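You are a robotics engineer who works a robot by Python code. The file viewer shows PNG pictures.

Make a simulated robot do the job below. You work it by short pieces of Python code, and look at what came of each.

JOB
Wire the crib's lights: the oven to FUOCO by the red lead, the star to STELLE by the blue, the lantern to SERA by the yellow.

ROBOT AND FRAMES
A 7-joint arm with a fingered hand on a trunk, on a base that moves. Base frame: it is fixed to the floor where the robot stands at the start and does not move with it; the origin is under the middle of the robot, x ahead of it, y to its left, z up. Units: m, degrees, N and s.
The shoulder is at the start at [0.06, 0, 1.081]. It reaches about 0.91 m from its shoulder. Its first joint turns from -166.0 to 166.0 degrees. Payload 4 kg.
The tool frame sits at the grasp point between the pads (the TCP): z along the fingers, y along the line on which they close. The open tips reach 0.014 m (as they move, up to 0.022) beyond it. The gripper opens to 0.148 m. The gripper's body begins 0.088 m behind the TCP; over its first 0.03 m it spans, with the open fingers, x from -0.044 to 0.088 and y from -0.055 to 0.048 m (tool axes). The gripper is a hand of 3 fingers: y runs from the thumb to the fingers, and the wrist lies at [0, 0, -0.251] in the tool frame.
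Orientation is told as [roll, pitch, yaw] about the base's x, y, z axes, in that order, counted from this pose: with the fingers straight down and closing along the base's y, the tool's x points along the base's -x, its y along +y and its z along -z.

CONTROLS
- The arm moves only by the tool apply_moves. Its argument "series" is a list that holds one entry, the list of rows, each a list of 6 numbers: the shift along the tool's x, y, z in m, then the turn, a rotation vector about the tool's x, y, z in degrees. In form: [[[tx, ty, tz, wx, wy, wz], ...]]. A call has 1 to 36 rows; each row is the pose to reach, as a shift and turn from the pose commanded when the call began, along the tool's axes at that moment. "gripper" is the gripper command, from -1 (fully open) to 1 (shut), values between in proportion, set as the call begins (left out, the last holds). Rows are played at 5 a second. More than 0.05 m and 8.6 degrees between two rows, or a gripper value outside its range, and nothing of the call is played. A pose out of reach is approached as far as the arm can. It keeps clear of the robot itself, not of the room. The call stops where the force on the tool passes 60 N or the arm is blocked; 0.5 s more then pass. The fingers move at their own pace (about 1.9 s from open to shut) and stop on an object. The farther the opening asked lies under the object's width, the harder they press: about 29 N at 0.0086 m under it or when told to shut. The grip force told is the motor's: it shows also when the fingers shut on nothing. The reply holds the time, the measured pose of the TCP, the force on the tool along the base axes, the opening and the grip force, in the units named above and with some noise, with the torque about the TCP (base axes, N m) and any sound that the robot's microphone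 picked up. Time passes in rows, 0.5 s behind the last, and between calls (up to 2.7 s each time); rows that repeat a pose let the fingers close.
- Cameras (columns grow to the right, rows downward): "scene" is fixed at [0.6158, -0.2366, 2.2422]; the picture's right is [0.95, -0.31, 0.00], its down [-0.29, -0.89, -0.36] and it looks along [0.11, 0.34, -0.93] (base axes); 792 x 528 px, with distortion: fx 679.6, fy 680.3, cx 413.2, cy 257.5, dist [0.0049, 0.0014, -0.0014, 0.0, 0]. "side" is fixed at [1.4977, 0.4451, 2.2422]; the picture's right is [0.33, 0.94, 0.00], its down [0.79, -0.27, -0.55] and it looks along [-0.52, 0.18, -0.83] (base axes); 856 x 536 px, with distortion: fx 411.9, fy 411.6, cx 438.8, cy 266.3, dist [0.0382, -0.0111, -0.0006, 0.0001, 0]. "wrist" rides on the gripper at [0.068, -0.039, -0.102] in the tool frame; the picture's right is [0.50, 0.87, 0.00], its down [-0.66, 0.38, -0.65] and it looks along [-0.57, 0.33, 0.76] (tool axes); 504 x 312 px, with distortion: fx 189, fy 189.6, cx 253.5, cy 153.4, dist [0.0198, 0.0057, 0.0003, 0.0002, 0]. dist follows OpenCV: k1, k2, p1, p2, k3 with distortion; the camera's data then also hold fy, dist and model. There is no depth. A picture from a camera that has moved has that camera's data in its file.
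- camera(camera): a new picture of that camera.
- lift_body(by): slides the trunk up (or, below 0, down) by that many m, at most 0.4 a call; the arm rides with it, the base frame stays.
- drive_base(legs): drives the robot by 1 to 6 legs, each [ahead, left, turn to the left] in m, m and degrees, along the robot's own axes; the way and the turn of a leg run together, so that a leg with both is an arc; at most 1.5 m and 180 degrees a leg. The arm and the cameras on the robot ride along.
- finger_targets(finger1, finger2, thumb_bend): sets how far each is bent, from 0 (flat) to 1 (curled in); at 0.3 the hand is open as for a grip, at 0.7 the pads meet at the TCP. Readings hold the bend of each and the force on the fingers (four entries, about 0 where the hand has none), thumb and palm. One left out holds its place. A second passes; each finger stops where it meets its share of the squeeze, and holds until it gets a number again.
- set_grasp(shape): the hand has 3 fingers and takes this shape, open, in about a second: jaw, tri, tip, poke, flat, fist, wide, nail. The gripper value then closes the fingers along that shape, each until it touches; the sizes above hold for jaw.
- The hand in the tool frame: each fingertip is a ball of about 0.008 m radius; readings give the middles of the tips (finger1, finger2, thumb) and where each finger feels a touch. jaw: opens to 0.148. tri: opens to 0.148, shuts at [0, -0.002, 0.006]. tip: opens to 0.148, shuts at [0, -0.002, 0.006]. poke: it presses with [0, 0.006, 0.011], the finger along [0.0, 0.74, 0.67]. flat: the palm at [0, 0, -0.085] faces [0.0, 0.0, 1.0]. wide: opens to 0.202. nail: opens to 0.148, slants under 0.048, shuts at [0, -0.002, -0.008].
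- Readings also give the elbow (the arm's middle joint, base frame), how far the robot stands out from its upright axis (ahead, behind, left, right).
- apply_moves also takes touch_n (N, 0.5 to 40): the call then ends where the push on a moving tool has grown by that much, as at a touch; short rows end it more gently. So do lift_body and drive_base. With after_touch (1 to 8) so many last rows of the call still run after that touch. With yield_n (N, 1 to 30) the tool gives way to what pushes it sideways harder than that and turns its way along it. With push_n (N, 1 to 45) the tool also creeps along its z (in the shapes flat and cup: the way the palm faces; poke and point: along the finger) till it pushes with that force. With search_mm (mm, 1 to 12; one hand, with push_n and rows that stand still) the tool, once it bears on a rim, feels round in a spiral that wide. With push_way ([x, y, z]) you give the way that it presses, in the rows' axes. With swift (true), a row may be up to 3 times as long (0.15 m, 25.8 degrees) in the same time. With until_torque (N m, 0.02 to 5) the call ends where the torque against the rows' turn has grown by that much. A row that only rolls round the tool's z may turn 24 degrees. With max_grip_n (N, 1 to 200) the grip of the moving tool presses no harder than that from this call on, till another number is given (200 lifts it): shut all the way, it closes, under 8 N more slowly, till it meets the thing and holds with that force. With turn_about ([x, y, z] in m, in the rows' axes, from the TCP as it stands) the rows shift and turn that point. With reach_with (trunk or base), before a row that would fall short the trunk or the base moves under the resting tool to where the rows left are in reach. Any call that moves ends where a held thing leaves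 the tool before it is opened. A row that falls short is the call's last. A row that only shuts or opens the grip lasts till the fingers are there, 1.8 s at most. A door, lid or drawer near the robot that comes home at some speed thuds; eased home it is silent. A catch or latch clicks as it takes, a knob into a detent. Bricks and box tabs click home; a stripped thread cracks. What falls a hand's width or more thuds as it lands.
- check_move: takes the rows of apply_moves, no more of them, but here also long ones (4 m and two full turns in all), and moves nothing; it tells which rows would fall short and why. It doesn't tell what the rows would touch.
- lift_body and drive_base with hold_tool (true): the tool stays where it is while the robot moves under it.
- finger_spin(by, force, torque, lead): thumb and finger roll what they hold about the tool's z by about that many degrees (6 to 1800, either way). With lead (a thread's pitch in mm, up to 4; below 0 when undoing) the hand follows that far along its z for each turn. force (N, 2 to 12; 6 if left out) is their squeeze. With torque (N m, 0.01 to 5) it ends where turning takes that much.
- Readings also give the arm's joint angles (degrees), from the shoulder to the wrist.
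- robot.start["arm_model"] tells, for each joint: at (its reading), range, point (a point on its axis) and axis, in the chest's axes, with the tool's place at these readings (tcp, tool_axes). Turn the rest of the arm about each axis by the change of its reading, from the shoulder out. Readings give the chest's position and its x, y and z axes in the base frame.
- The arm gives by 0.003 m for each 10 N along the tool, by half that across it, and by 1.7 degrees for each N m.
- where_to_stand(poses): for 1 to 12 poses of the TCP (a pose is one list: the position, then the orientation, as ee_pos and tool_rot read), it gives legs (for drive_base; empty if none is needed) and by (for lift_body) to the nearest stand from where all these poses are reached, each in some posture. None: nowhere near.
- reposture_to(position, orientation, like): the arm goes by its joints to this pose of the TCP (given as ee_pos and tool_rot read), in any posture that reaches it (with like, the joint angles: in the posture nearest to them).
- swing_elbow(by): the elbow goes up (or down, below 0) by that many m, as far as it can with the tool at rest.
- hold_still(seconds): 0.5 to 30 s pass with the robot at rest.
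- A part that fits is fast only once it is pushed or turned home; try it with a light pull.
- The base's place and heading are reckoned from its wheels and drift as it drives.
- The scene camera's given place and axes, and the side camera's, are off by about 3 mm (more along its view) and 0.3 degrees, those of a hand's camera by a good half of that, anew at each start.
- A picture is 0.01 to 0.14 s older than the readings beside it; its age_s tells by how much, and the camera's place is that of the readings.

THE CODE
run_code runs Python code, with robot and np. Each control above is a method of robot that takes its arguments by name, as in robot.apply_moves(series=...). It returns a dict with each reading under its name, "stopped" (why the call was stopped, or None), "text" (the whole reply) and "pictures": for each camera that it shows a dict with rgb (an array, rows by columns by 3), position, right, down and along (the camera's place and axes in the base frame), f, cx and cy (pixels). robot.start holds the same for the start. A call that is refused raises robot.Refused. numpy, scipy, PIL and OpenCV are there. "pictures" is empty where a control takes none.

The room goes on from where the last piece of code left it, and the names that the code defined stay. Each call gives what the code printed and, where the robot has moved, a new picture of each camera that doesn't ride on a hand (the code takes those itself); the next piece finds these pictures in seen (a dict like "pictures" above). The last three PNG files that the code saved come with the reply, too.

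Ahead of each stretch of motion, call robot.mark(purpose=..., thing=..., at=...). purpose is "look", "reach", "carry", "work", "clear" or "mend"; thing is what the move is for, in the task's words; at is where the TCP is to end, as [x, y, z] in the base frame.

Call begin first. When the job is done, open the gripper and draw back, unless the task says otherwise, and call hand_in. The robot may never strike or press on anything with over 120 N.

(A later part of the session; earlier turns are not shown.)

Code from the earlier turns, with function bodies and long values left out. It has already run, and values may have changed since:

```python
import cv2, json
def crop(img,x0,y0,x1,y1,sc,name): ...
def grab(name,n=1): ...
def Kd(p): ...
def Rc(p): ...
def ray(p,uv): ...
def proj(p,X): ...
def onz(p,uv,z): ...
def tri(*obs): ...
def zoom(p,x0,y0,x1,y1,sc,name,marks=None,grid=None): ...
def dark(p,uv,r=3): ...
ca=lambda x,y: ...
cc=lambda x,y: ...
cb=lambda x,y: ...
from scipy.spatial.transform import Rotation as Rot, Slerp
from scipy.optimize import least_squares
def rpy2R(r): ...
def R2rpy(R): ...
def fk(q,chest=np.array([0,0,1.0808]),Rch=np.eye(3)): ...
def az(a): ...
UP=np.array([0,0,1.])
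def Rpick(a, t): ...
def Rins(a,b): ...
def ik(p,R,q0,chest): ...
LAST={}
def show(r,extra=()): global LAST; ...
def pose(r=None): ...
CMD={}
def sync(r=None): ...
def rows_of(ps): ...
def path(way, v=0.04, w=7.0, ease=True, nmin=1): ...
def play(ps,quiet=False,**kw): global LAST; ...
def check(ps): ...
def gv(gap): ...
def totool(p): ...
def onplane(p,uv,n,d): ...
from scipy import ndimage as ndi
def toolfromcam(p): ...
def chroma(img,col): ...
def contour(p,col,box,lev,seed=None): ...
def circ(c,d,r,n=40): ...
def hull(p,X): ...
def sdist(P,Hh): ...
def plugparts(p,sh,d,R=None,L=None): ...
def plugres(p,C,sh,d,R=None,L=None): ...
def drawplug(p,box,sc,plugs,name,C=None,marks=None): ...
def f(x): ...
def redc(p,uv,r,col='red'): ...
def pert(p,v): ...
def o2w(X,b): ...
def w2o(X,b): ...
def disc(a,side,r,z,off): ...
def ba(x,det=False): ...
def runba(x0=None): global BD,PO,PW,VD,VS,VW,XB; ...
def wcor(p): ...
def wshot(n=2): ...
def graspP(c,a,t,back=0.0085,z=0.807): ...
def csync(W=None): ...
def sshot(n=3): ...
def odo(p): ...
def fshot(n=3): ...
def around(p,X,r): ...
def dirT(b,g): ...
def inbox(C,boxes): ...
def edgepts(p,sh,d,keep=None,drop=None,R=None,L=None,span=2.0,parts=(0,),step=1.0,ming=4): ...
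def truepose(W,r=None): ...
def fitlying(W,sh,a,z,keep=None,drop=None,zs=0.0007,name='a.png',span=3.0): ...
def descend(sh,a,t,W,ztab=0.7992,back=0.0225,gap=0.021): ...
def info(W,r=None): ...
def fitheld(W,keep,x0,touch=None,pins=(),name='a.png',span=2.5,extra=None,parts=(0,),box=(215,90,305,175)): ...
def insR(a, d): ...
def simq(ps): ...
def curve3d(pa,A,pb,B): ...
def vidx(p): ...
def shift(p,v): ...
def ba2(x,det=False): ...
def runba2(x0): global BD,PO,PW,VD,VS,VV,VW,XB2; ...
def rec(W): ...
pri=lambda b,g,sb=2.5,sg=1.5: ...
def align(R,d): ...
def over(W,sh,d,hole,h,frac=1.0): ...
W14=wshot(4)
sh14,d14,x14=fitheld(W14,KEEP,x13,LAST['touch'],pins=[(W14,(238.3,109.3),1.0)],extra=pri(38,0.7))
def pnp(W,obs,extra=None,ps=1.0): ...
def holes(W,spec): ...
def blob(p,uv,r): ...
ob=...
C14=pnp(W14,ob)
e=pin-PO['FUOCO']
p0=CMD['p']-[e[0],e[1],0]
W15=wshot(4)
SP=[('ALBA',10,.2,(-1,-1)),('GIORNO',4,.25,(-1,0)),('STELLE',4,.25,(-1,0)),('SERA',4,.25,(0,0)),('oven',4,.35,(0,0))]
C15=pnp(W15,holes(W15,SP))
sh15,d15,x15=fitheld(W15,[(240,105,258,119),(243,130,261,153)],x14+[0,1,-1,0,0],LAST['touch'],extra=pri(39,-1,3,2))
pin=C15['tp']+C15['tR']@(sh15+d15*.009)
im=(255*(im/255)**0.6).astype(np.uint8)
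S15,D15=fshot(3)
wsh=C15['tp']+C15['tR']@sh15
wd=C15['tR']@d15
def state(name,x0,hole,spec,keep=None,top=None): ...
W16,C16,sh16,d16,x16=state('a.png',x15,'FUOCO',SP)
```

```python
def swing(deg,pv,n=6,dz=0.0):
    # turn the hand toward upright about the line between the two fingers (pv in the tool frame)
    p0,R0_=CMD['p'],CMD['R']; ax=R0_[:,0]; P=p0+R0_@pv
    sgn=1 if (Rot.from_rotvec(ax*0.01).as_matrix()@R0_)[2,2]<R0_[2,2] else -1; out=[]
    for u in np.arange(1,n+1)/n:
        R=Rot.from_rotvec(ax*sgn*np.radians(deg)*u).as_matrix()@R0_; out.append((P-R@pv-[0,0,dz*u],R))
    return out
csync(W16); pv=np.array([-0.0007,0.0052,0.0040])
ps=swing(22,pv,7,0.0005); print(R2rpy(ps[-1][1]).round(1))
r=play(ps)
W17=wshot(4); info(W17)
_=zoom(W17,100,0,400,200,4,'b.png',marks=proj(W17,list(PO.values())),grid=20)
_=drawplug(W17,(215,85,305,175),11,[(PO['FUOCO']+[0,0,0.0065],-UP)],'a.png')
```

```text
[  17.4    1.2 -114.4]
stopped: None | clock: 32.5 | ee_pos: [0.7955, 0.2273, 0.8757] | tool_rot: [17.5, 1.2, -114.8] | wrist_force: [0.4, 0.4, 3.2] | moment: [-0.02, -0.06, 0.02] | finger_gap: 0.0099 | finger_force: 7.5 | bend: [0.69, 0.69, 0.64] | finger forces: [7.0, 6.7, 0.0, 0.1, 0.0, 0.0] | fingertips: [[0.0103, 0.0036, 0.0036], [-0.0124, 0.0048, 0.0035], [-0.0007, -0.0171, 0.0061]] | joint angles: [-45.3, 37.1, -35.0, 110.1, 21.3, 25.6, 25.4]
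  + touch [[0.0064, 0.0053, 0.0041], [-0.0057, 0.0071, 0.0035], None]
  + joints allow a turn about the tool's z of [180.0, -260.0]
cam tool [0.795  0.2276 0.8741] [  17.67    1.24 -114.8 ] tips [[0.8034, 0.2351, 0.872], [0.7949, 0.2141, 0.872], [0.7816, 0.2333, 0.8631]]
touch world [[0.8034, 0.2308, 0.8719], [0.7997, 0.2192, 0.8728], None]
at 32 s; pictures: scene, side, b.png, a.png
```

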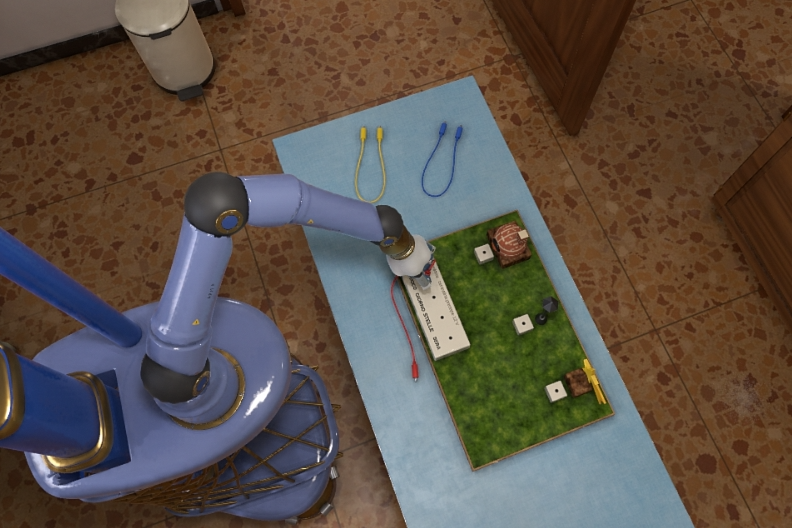

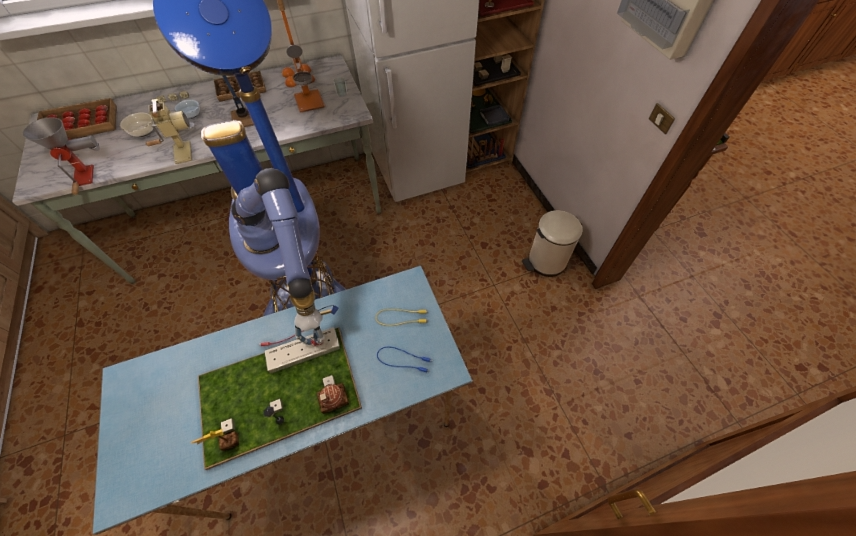

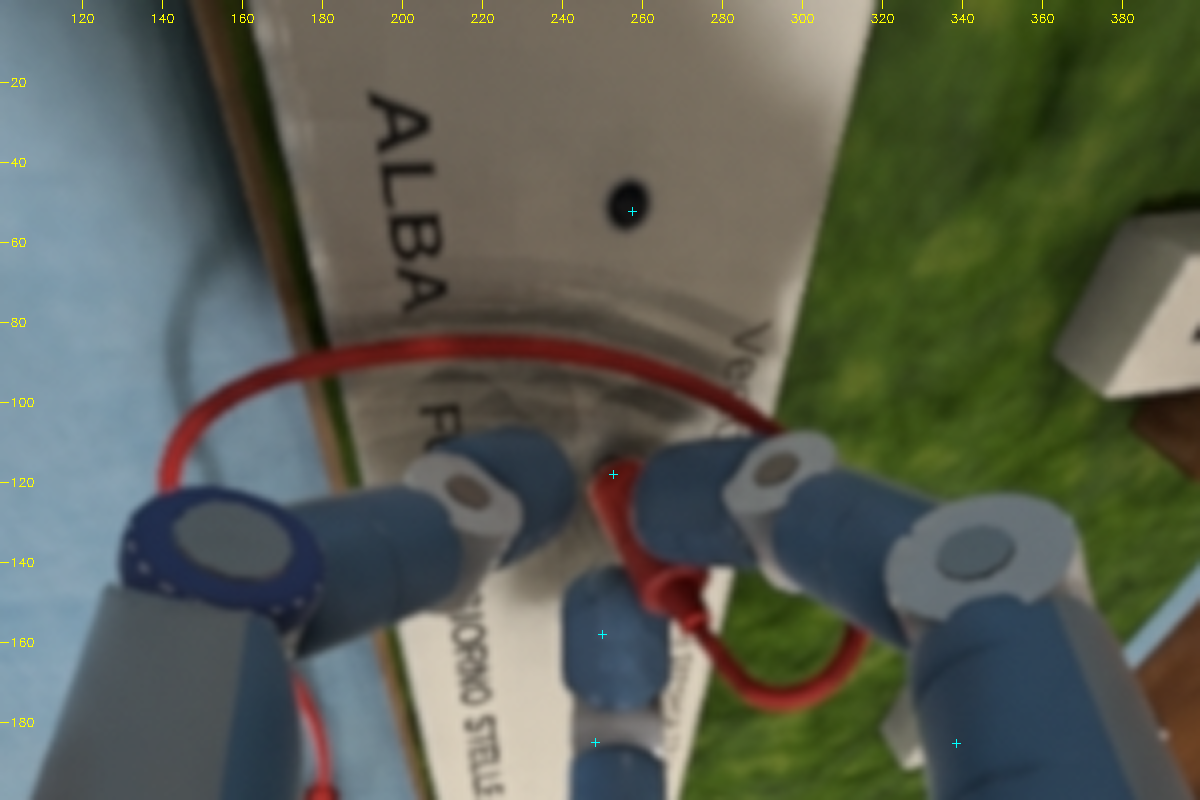

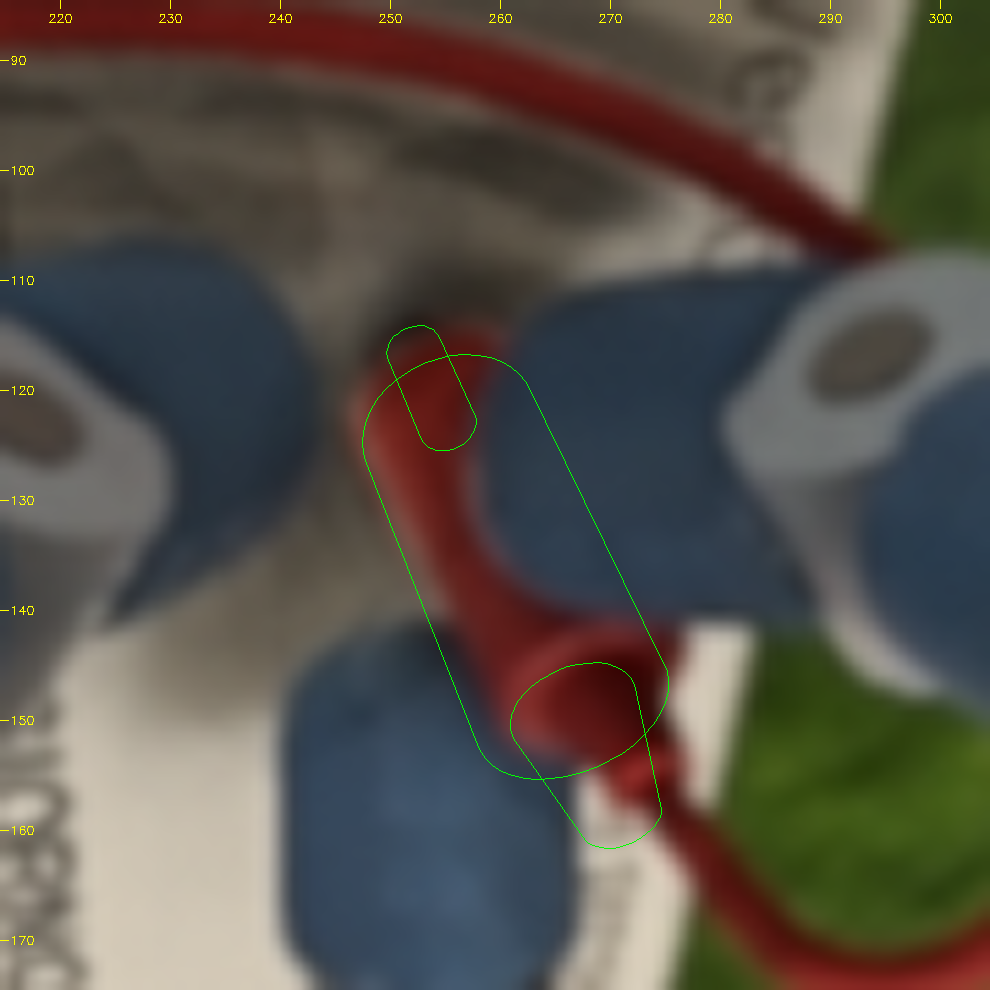

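```python
def fitstand(C,hole,keep,x0=(6,0,0),name='a.png',box=(215,85,305,175),touch=None,drop=None,lat=0.5,parts=(0,),span=3):
    # a plug standing in a hole: height of its shoulder over the top, lean, small side play
    x=np.r_[x0,0,0].astype(float)
    def pd(x):
        d=np.array([-np.radians(x[1]),-np.radians(x[2]),-1]); d/=np.linalg.norm(d); return PO[hole]+[x[3]/1000,x[4]/1000,0]-d*x[0]/1000,d
    for it in range(4):
        E=edgepts(C,*pd(x),keep,drop,span=span if it<2 else 1.3,parts=parts)
        def f(x):
            sh,d=pd(x); res=list(plugres(C,E,sh,d)/0.3/np.sqrt(max(1,len(E)/10)))+[x[3]/lat,x[4]/lat,x[1]/6,x[2]/6]
            if touch:
                m=C['tp']+C['tR']@((np.array(touch[0])+touch[1])/2); e=(m-sh)-d*((m-sh)@d); res+=[e@C['tR'][:,0]/.0007,e@np.cross(d,C['tR'][:,0])/.0015]
            return np.array(res)
        r=least_squares(f,x,loss='soft_l1'); x=r.x
    sd=np.sqrt(np.diag(np.linalg.inv(r.jac.T@r.jac))); sh,d=pd(x)
    print('standing: gap mm, lean x,y deg, side',x.round(1),'sd',sd.round(1),'cost',round(r.cost,1),len(E))
    if touch: print(' touch over shoulder',[round(float((sh-C['tp']-C['tR']@t)@d*1000),1) for t in touch if t is not None])
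    drawplug(C,box,11,[(sh,d)],name,E); return sh,d,x
C17=pnp(W17,holes(W17,[('ALBA',9,.2,(-1,-1)),('oven',6,.3,(0,0))]))
s_,d_,xs=fitstand(C17,'FUOCO',[(243,108,260,141),(253,143,265,156),(270,142,280,150)],(5,3,0),touch=LAST['touch'])
s_,d_,xs=fitstand(C16,'FUOCO',[(238,105,260,122),(243,130,263,155)],(5,3,0),name='b.png')
s_,d_,xs=fitstand(C15,'FUOCO',[(238,105,260,122),(243,130,263,155)],(7,1,0),name=None)
```

```text
pnp [ 0.47 -0.54  0.76 -0.01 -0.02  0.05] sd [0.22 0.27 0.49] cost 0.8
standing: gap mm, lean x,y deg, side [ 6.1  4.4  0.5 -0.2 -0.1] sd [0.6 1.  1.6 0.3 0.4] cost 11.1 44
 touch over shoulder [21.7, 22.1]
standing: gap mm, lean x,y deg, side [ 5.7  4.   0.6  0.1 -0.1] sd [0.9 3.1 4.7 0.4 0.4] cost 2.8 47
standing: gap mm, lean x,y deg, side [ 6.5  2.6 -0.8  0.1 -0.2] sd [0.9 2.7 4.3 0.4 0.4] cost 3.3 48
at 32 s; pictures: a.png, b.png
```

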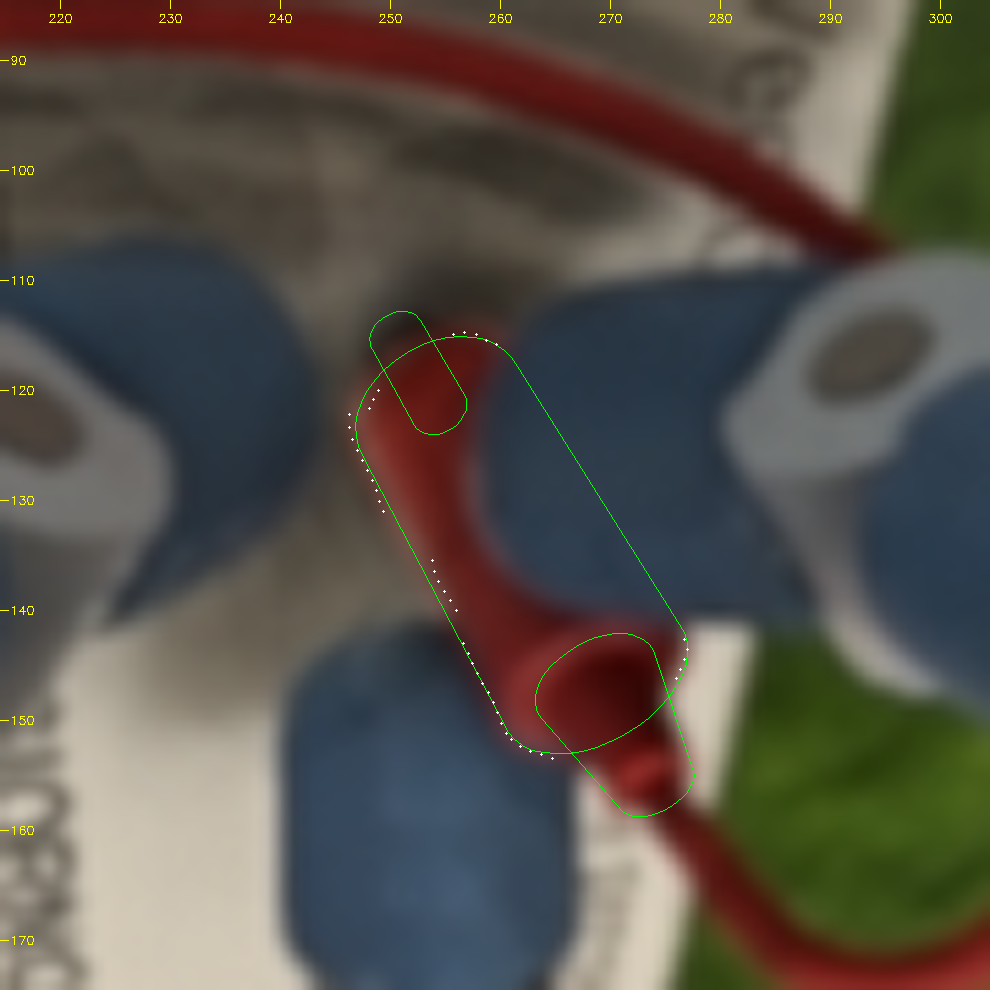

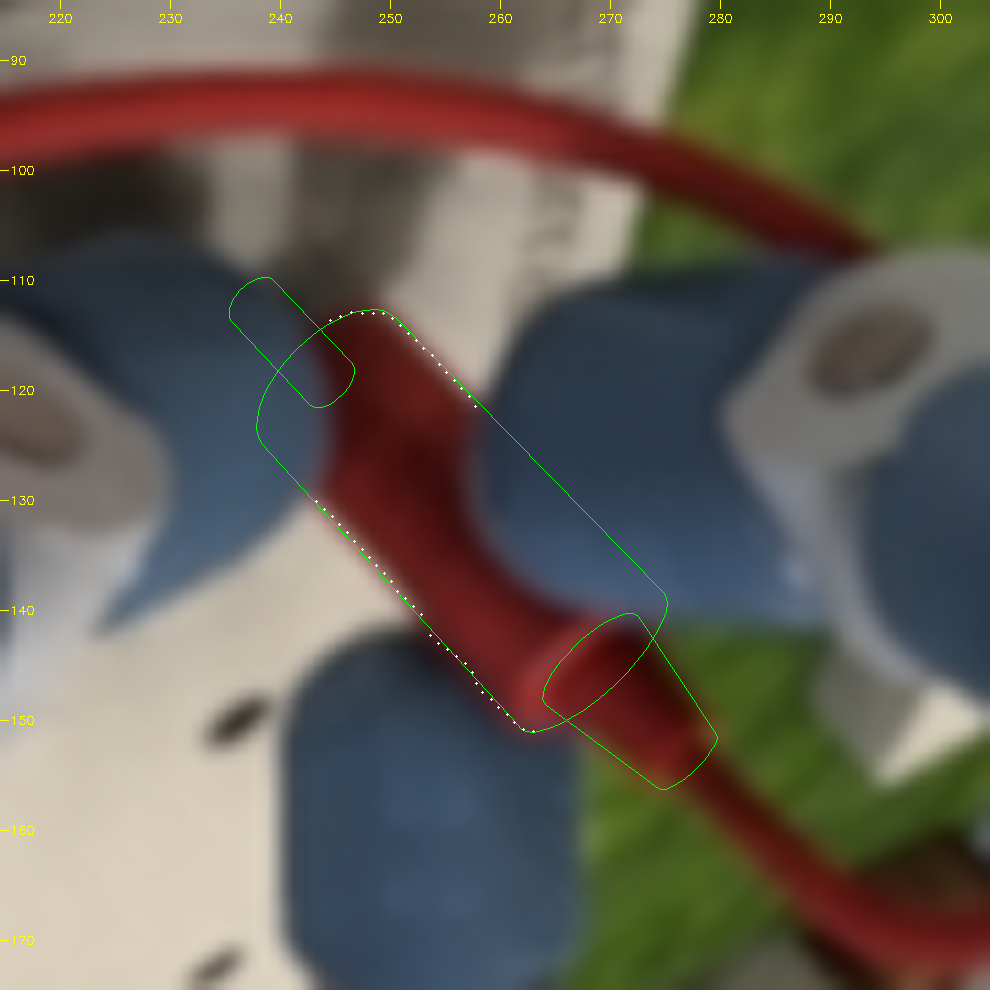

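```python
r=robot.finger_targets(finger1=0.82,finger2=0.82); show(r)
W18=wshot(4); C18=pnp(W18,holes(W18,[('ALBA',9,.2,(-1,-1)),('oven',6,.3,(0,0))]))
KS=[(240,106,259,141),(251,143,265,156),(268,142,280,150)]
s_,d_,xs=fitstand(C18,'FUOCO',KS,(6,2,0),touch=LAST['touch'])
```

```text
stopped: None | clock: 33.3 | ee_pos: [0.7956, 0.2271, 0.8755] | tool_rot: [17.5, 1.2, -114.8] | wrist_force: [2.2, -0.2, 2.4] | moment: [-0.01, -0.06, 0.0] | finger_gap: 0.0058 | finger_force: 10.6 | bend: [0.71, 0.7, 0.64] | finger forces: [9.9, 10.6, 0.0, 0.0, 0.0, 0.0] | fingertips: [[0.0107, -0.001, 0.0025], [-0.0106, 0.0019, 0.0029], [-0.0007, -0.0171, 0.0061]] | joint angles: [-45.1, 37.1, -34.9, 110.1, 21.4, 25.5, 25.3]
  + mean force [1.06, -0.23, 2.92]
  + touch [[0.0058, 0.0024, 0.0071], [-0.0061, 0.0046, 0.0061], None]
pnp [ 0.35 -0.5   0.77 -0.01 -0.02  0.05] sd [0.22 0.27 0.49] cost 0.7
standing: gap mm, lean x,y deg, side [ 5.   1.9  1.7 -0.5 -0.4] sd [0.8 0.9 1.9 0.3 0.6] cost 12.4 41
 touch over shoulder [18.8, 19.7]
at 33 s; pictures: scene, side, a.png
```

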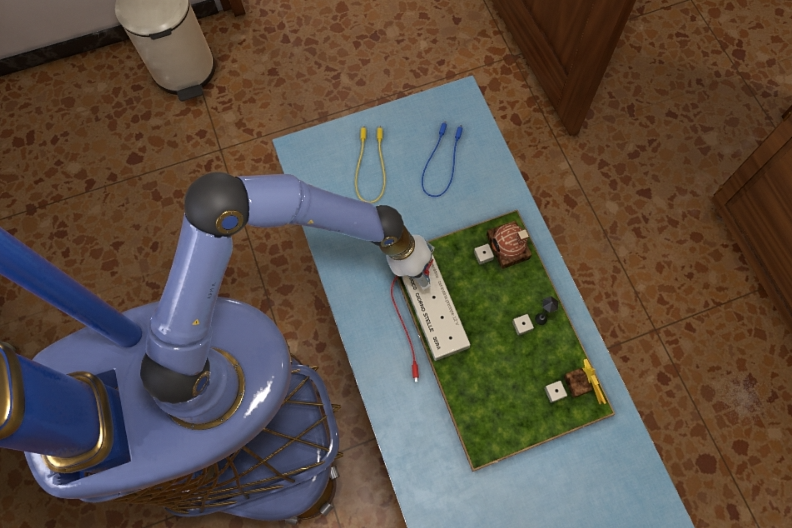

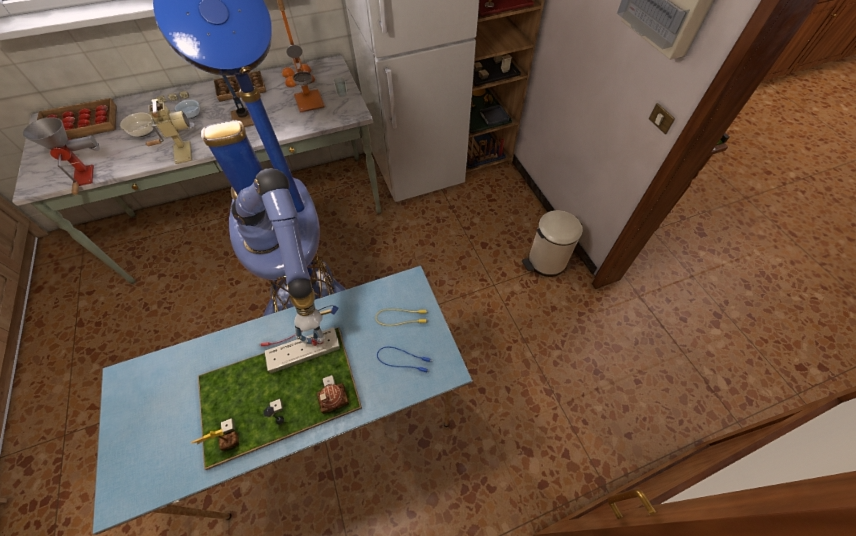

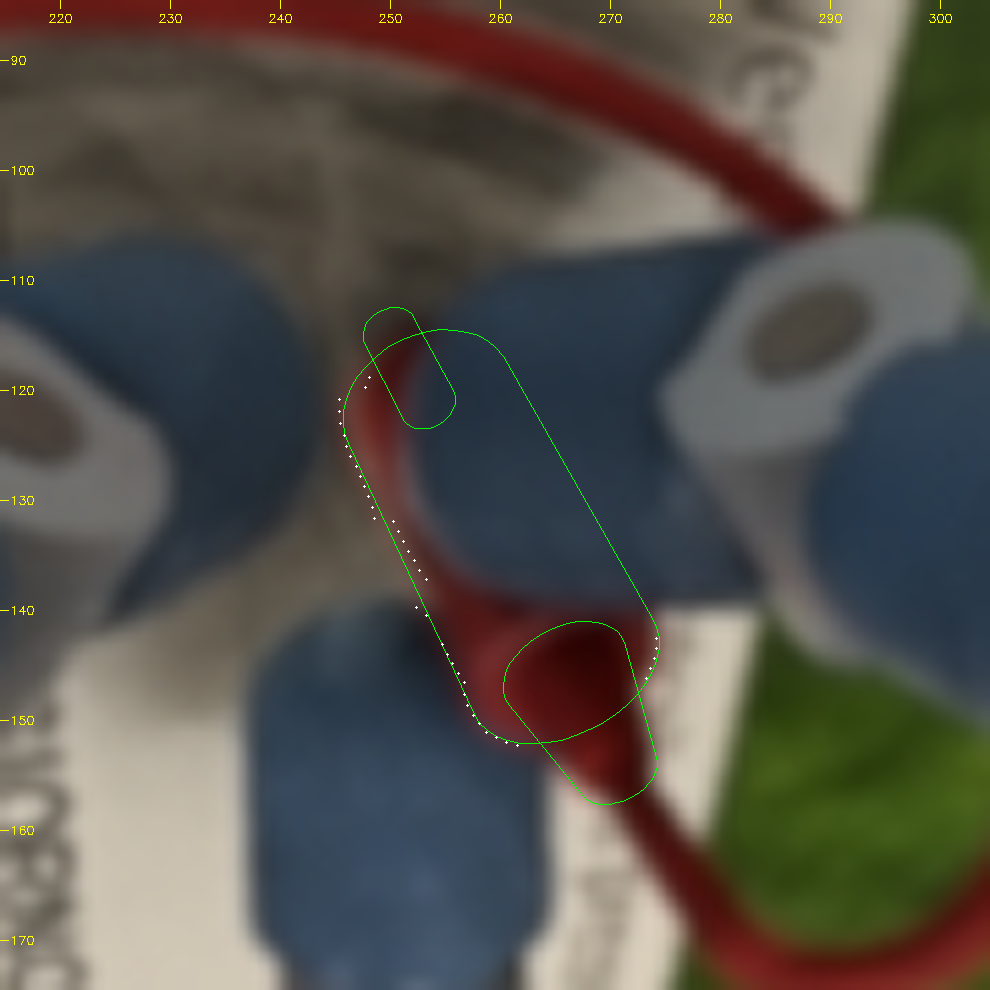

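```python
csync(W18)
r=play([(CMD['p']+np.array([0.0003,-0.0001,0])*min(1,z/0.003)-[0,0,z],CMD['R']) for z in list(np.arange(0.0015,0.0091,0.0015))+[0.009,0.009]],touch_n=16)
W19=wshot(4); C19=pnp(W19,holes(W19,[('ALBA',9,.2,(-1,-1)),('oven',6,.3,(0,0))])); info(C19)
s_,d_,xs=fitstand(C19,'FUOCO',[(240,106,262,143),(251,143,268,160),(268,142,284,152)],(2,2,0),touch=LAST.get('touch'))
```

```text
stopped: stopped in row 7: the held thing left the tool; the commanded pose is now the measured one | clock: 35.0 | ee_pos: [0.7946, 0.2269, 0.8684] | tool_rot: [17.5, 1.0, -114.8] | wrist_force: [-2.5, 1.1, -0.9] | moment: [-0.02, -0.01, 0.01] | finger_gap: 0.0027 | finger_force: 0.1 | bend: [0.75, 0.73, 0.65] | finger forces: [0.0, 0.1, 0.1, 0.1, 0.0, 0.0] | fingertips: [[0.0031, -0.003, -0.0017], [-0.0075, -0.0013, 0.0], [-0.0007, -0.0171, 0.0061]] | joint angles: [-44.6, 37.8, -34.1, 110.3, 21.8, 24.6, 25.1]
  + joints allow a turn about the tool's z of [180.0, -260.0]
  + stopped in row 7 the held thing left the tool; the commanded pose is now the measured one
pnp [ 0.56 -0.24  0.61 -0.01 -0.02  0.03] sd [0.21 0.27 0.48] cost 0.5
cam tool [0.794  0.2271 0.8676] [  17.4     1.27 -114.78] tips [[0.7922, 0.2313, 0.8684], [0.7897, 0.2208, 0.867], [0.7807, 0.2328, 0.8566]]
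standing: gap mm, lean x,y deg, side [ -4.2  33.3 -56.2  -0.3  -0.4] sd [0.5 2.9 5.3 0.4 0.6] cost 21.3 26
at 35 s; pictures: scene, side, a.png
```

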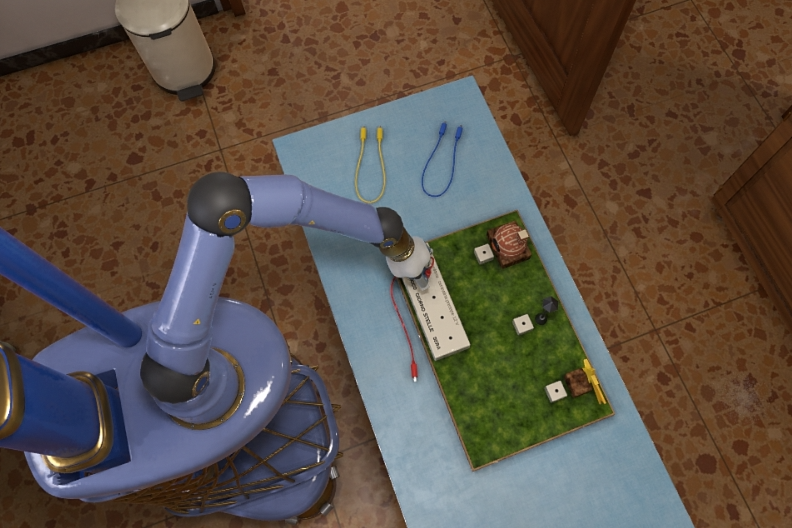

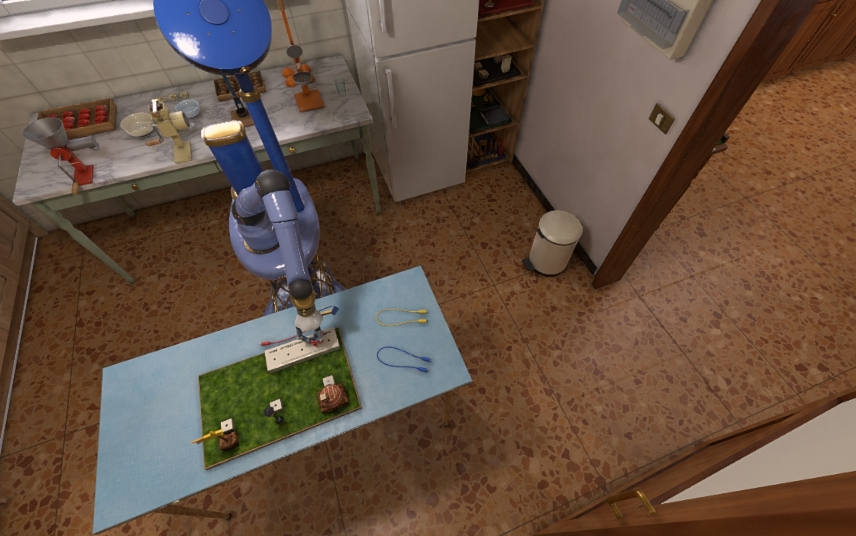

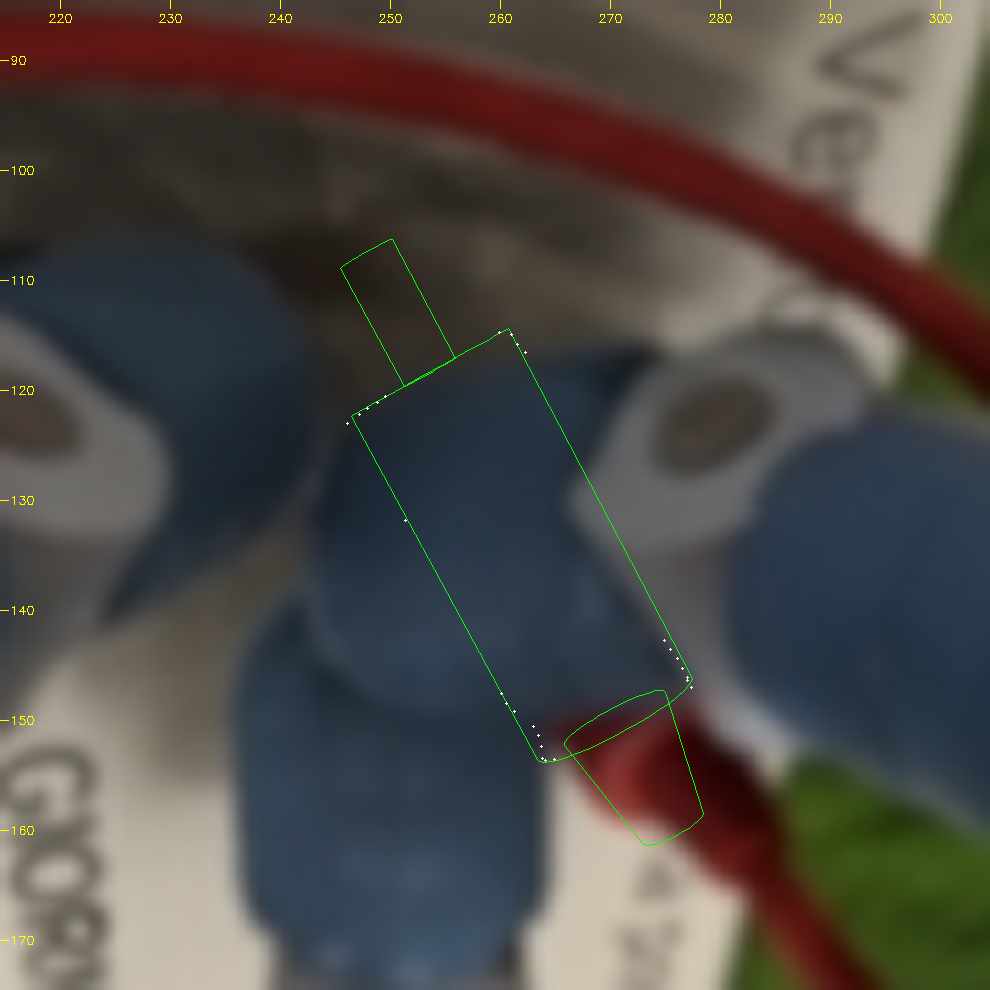

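```python
csync(W19)
robot.mark(purpose='mend',thing='red lead, first plug in FUOCO',at=[0.8015,0.2238,0.876])
r=play(path([(CMD['p']+az(155)*0.011+[0,0,0.005],CMD['R'])],v=0.004))
W20=wshot(4); C20=pnp(W20,holes(W20,[('ALBA',9,.2,(-1,-1)),('oven',6,.3,(0,0))])); info(C20)
_=drawplug(C20,(225,85,315,175),11,[(PO['FUOCO']+[0,0,0.005],-UP)],'a.png')
S20,D20=fshot(3)
drawplug(S20,around(S20,PO['FUOCO'],20),20,[(PO['FUOCO']+[0,0,0.005],-UP)],'b.png'); _=drawplug(D20,around(D20,PO['FUOCO'],14),30,[(PO['FUOCO']+[0,0,0.005],-UP)],'c.png')
```

```text
stopped: None | clock: 36.2 | ee_pos: [0.7866, 0.2316, 0.8734] | tool_rot: [17.5, 1.1, -114.8] | wrist_force: [0.2, 0.1, 0.4] | moment: [-0.02, 0.04, -0.03] | finger_gap: 0.0028 | finger_force: 0.2 | bend: [0.75, 0.73, 0.65] | finger forces: [0.1, 0.1, 0.1, 0.1, 0.0, 0.0] | fingertips: [[0.0021, -0.0015, -0.0023], [-0.0072, 0.0002, -0.0004], [-0.0007, -0.0171, 0.0061]] | joint angles: [-46.7, 36.5, -35.2, 111.9, 21.2, 24.6, 26.2]
  + joints allow a turn about the tool's z of [180.0, -270.0]
pnp [-0.65 -0.14  1.31 -0.02 -0.04  0.05] sd [0.24 0.29 0.51] cost 1.5
cam tool [0.7858 0.2316 0.8726] [  17.51    1.27 -114.77] tips [[0.7847, 0.2343, 0.8744], [0.7828, 0.225, 0.8729], [0.7724, 0.2372, 0.8616]]
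at 36 s; pictures: scene, side, a.png, b.png, c.png
```

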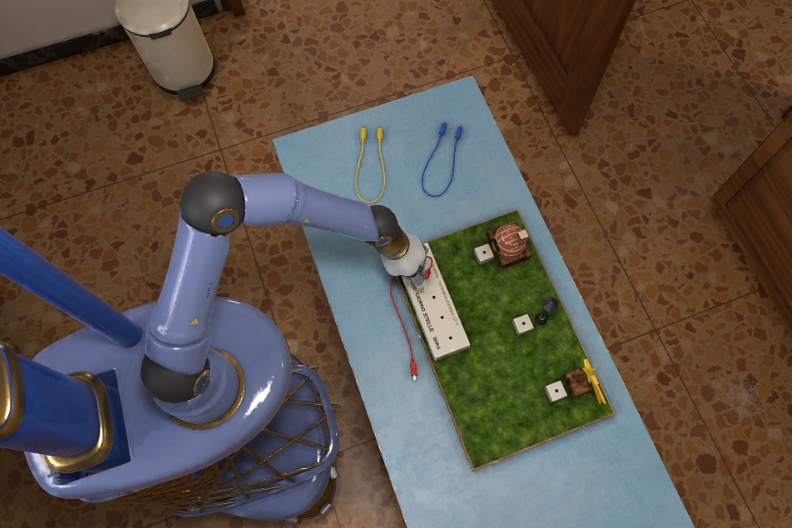

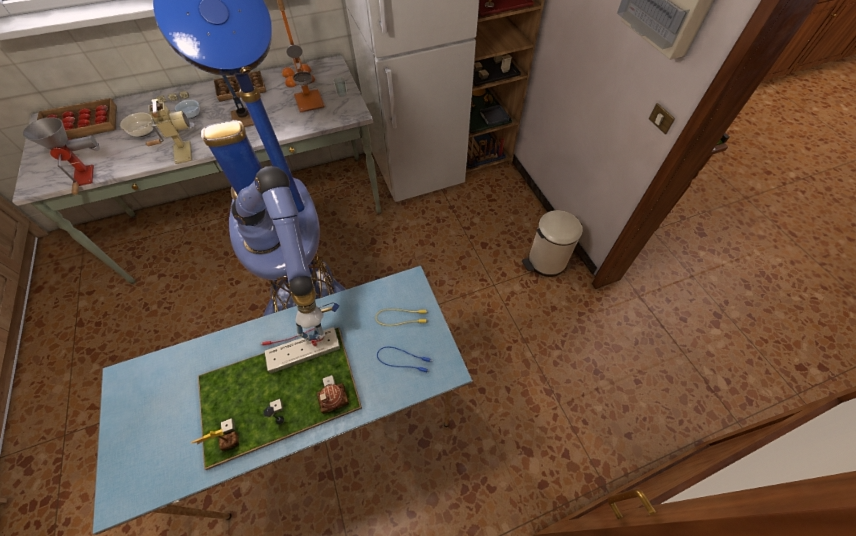

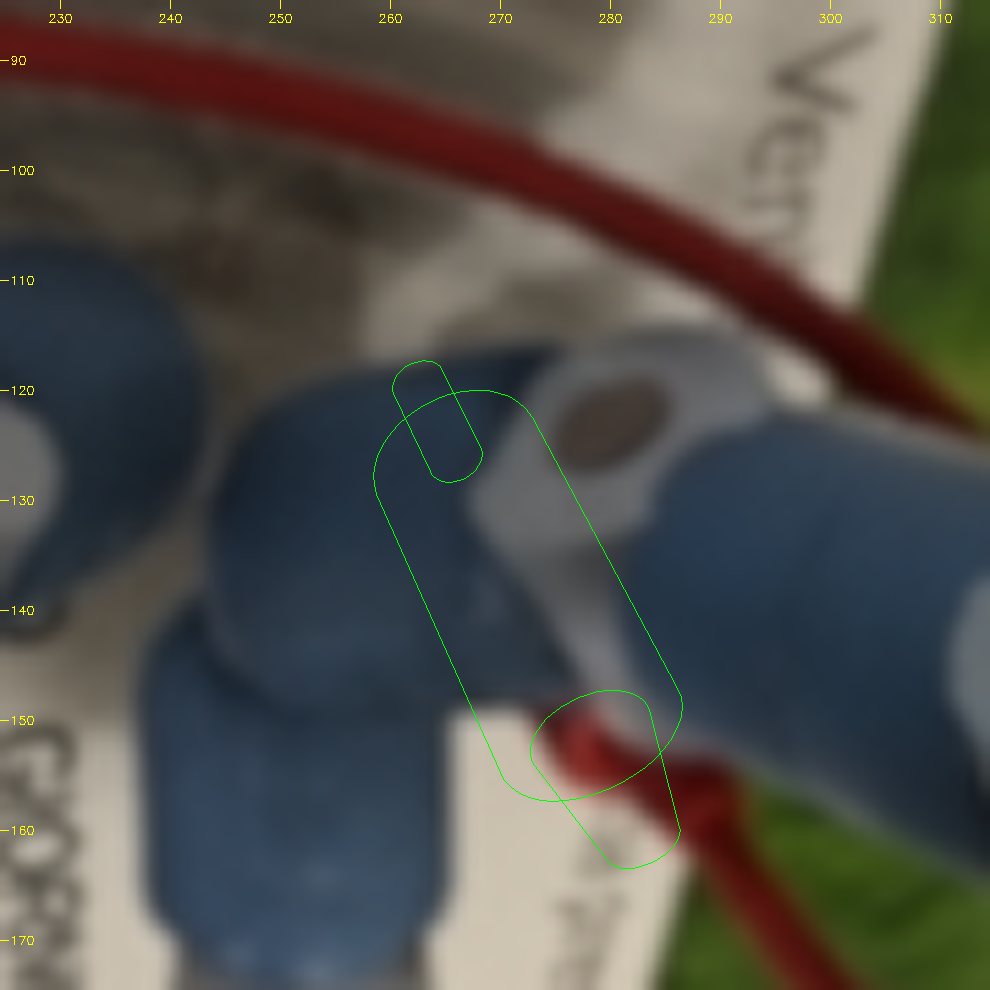

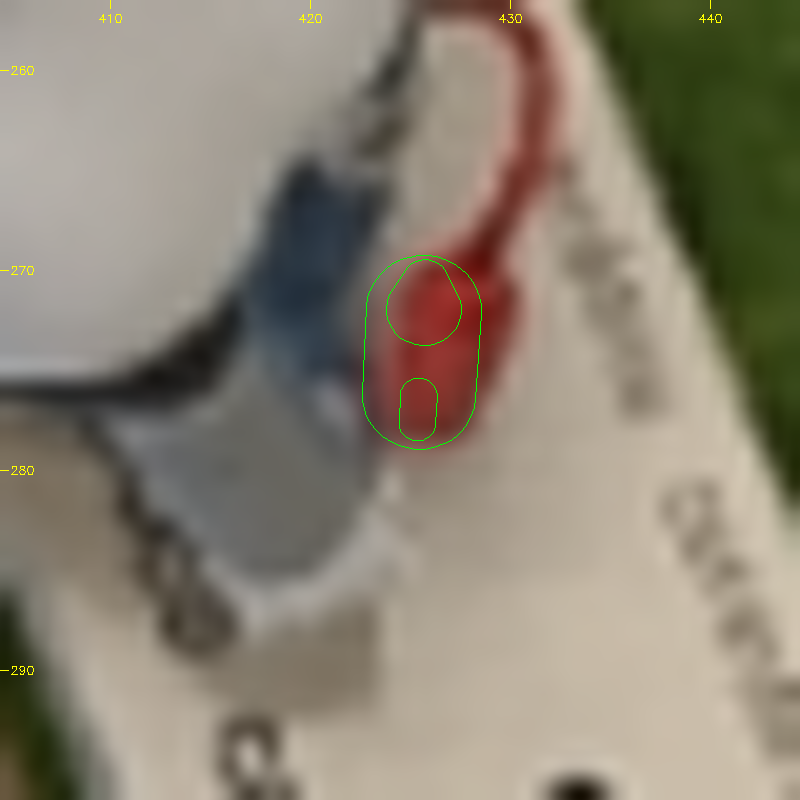

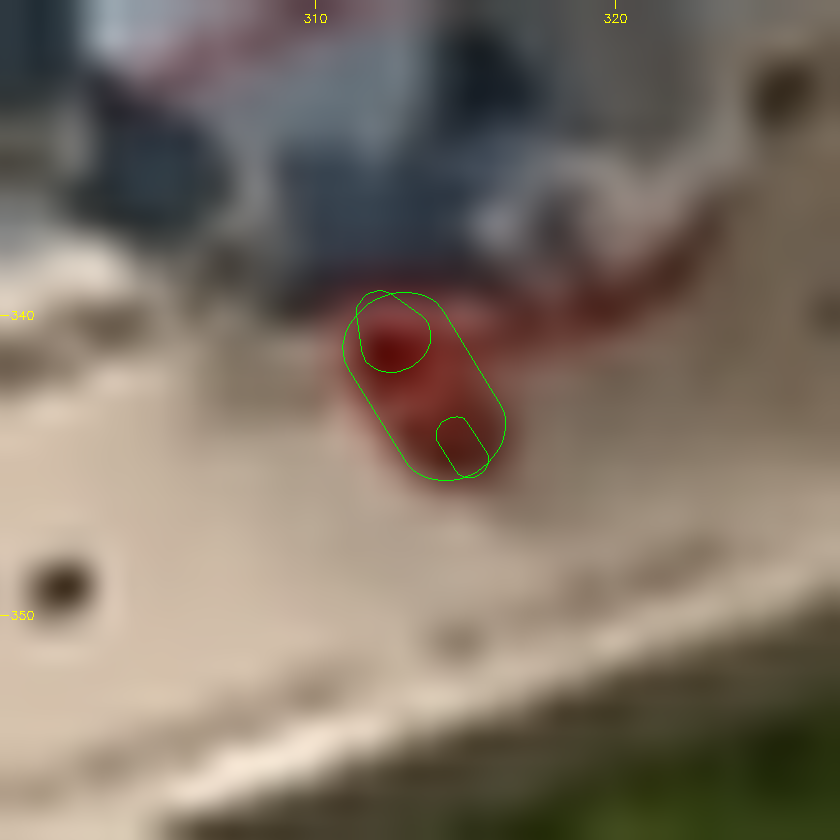

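```python
def csync2(C): CMD['p'],CMD['R']=C['tp'],C['tR']
csync2(C20)
Rt=Rins(155,2); pt=PO['FUOCO']+[0.001,0,0.0255]-Rt@np.array([0,0,0.006])
ps=[(CMD['p'],CMD['R'])]+path([(pt,Rt)],v=0.004,w=3)
r=play(ps,gripper=gv(0.030))
W21=wshot(4); C21=pnp(W21,holes(W21,[('ALBA',9,.2,(0,0)),('oven',6,.3,(0,0))])); info(C21)
_=zoom(W21,100,0,504,260,3,'b.png',marks=proj(C21,list(PO.values())),grid=20)
s_,d_,xs=fitstand(C21,'FUOCO',[(240,106,268,143),(240,143,290,165)],(5.5,7,0),box=(220,90,310,180))
```

```text
stopped: None | clock: 38.5 | ee_pos: [0.8018, 0.2245, 0.8765] | tool_rot: [2.0, -0.1, -114.8] | wrist_force: [-0.2, -0.5, 0.1] | moment: [0.02, -0.02, -0.02] | finger_gap: 0.0299 | finger_force: 0.0 | bend: [0.62, 0.62, 0.62] | finger forces: [0.0, 0.0, 0.0, 0.0, 0.0, 0.1] | fingertips: [[0.0197, 0.0111, 0.0067], [-0.0192, 0.0107, 0.0059], [0.0002, -0.0231, 0.006]] | joint angles: [-32.8, 41.7, -28.8, 95.1, 23.9, 47.9, 19.4]
  + joints allow a turn about the tool's z of [180.0, -250.0]
pnp [-0.19  0.29 -0.09  0.01  0.01  0.02] sd [0.24 0.25 0.4 ] cost 0.1
cam tool [0.8018 0.2234 0.8768] [ 1.9200e+00  3.0000e-02 -1.1484e+02] tips [[0.8203, 0.2365, 0.8705], [0.8036, 0.2014, 0.8713], [0.7811, 0.2332, 0.8701]]
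standing: gap mm, lean x,y deg, side [ 5.1  6.9  0.8  1.  -0.1] sd [1.3 0.8 1.9 0.3 0.5] cost 7.9 56
at 39 s; pictures: scene, side, b.png, a.png
```

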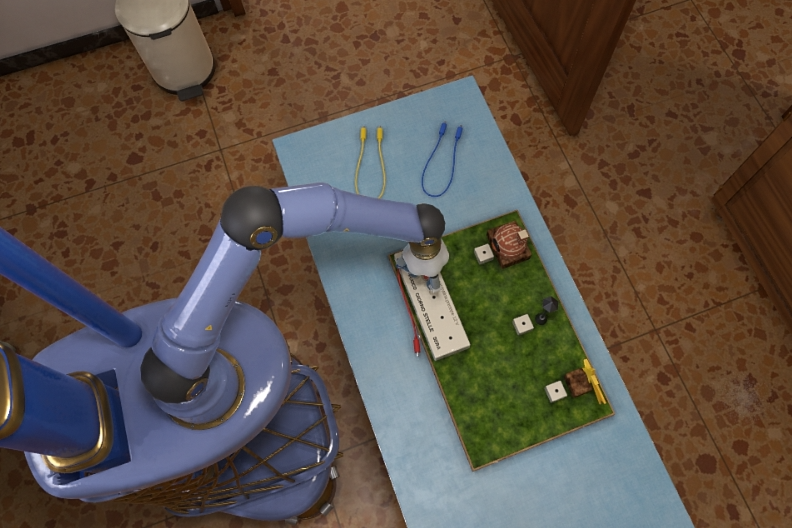

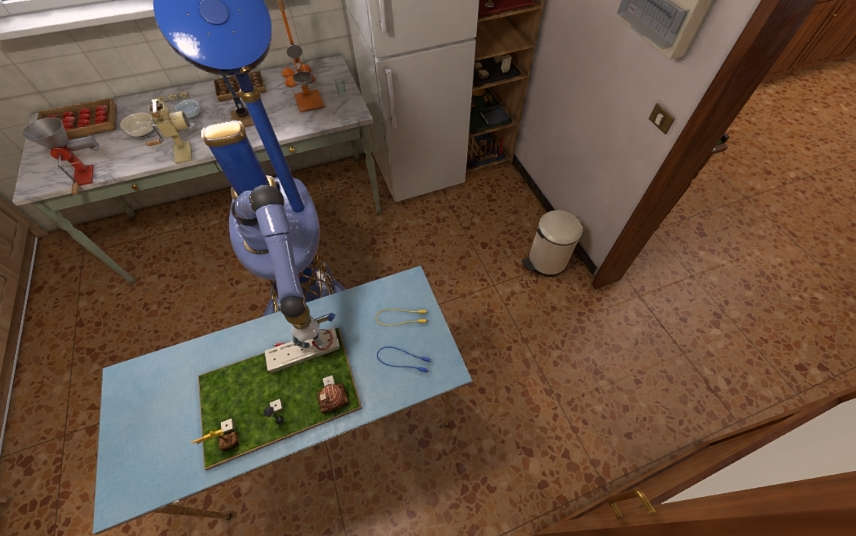

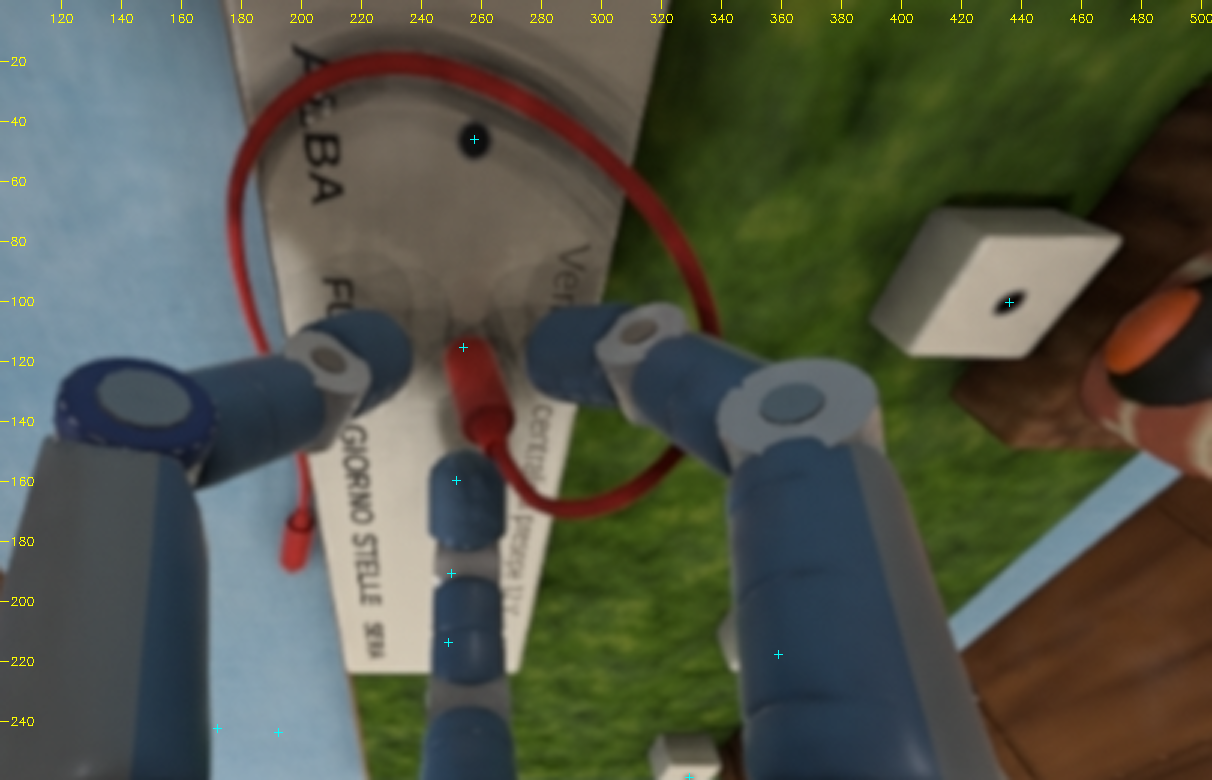

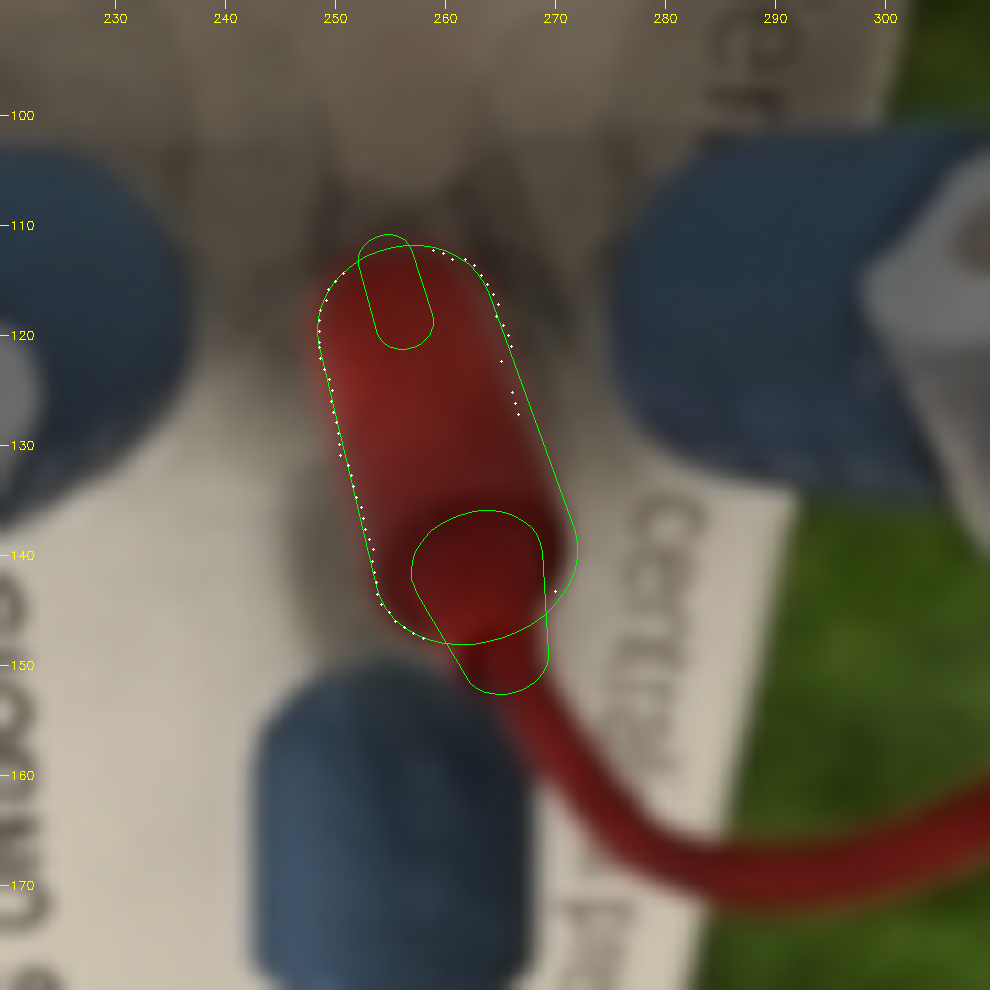

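```python
csync2(C21)
robot.mark(purpose='work',thing='red lead, first plug pressed home in FUOCO',at=[0.8015,0.2238,0.871])
r=play([(CMD['p'],CMD['R'])]*2,gripper=1)
W22=wshot(4); C22=pnp(W22,holes(W22,[('ALBA',9,.2,(0,0)),('oven',6,.3,(0,0))])); info(C22)
_=drawplug(C22,(220,90,310,180),11,[(PO['FUOCO']+[0,0,0.005],-UP)],'a.png')
```

```text
stopped: None | clock: 41.5 | ee_pos: [0.8011, 0.2249, 0.8758] | tool_rot: [2.0, -0.1, -114.8] | wrist_force: [0.4, -0.3, 0.1] | moment: [-0.01, -0.02, 0.03] | finger_gap: 0.0068 | finger_force: 29.4 | bend: [0.68, 0.68, 0.68] | finger forces: [26.7, 26.7, 0.0, 0.0, 26.4, 0.0] | fingertips: [[0.0119, 0.0044, 0.0065], [-0.0096, 0.0049, 0.0055], [0.0003, -0.0092, 0.0057]] | joint angles: [-32.8, 41.7, -28.8, 95.1, 23.9, 47.9, 19.5]
  + mean force [-0.2, 0.06, 0.1]
  + touch [[0.0061, 0.0037, 0.0066], [-0.0066, 0.0033, 0.0056], [0.0001, -0.0052, 0.005]]
  + joints allow a turn about the tool's z of [180.0, -250.0]
pnp [-0.37  0.29 -0.02  0.01  0.01  0.03] sd [0.24 0.25 0.4 ] cost 0.2
cam tool [0.8018 0.2234 0.8764] [ 1.8800e+00 -1.0000e-02 -1.1485e+02] tips [[0.811, 0.2323, 0.8701], [0.8024, 0.2126, 0.8711], [0.7937, 0.2275, 0.8704]]
touch world [[0.8079, 0.2273, 0.8699], [0.8022, 0.216, 0.8709], [0.7973, 0.2256, 0.8713]]
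at 42 s; pictures: scene, side, a.png
```

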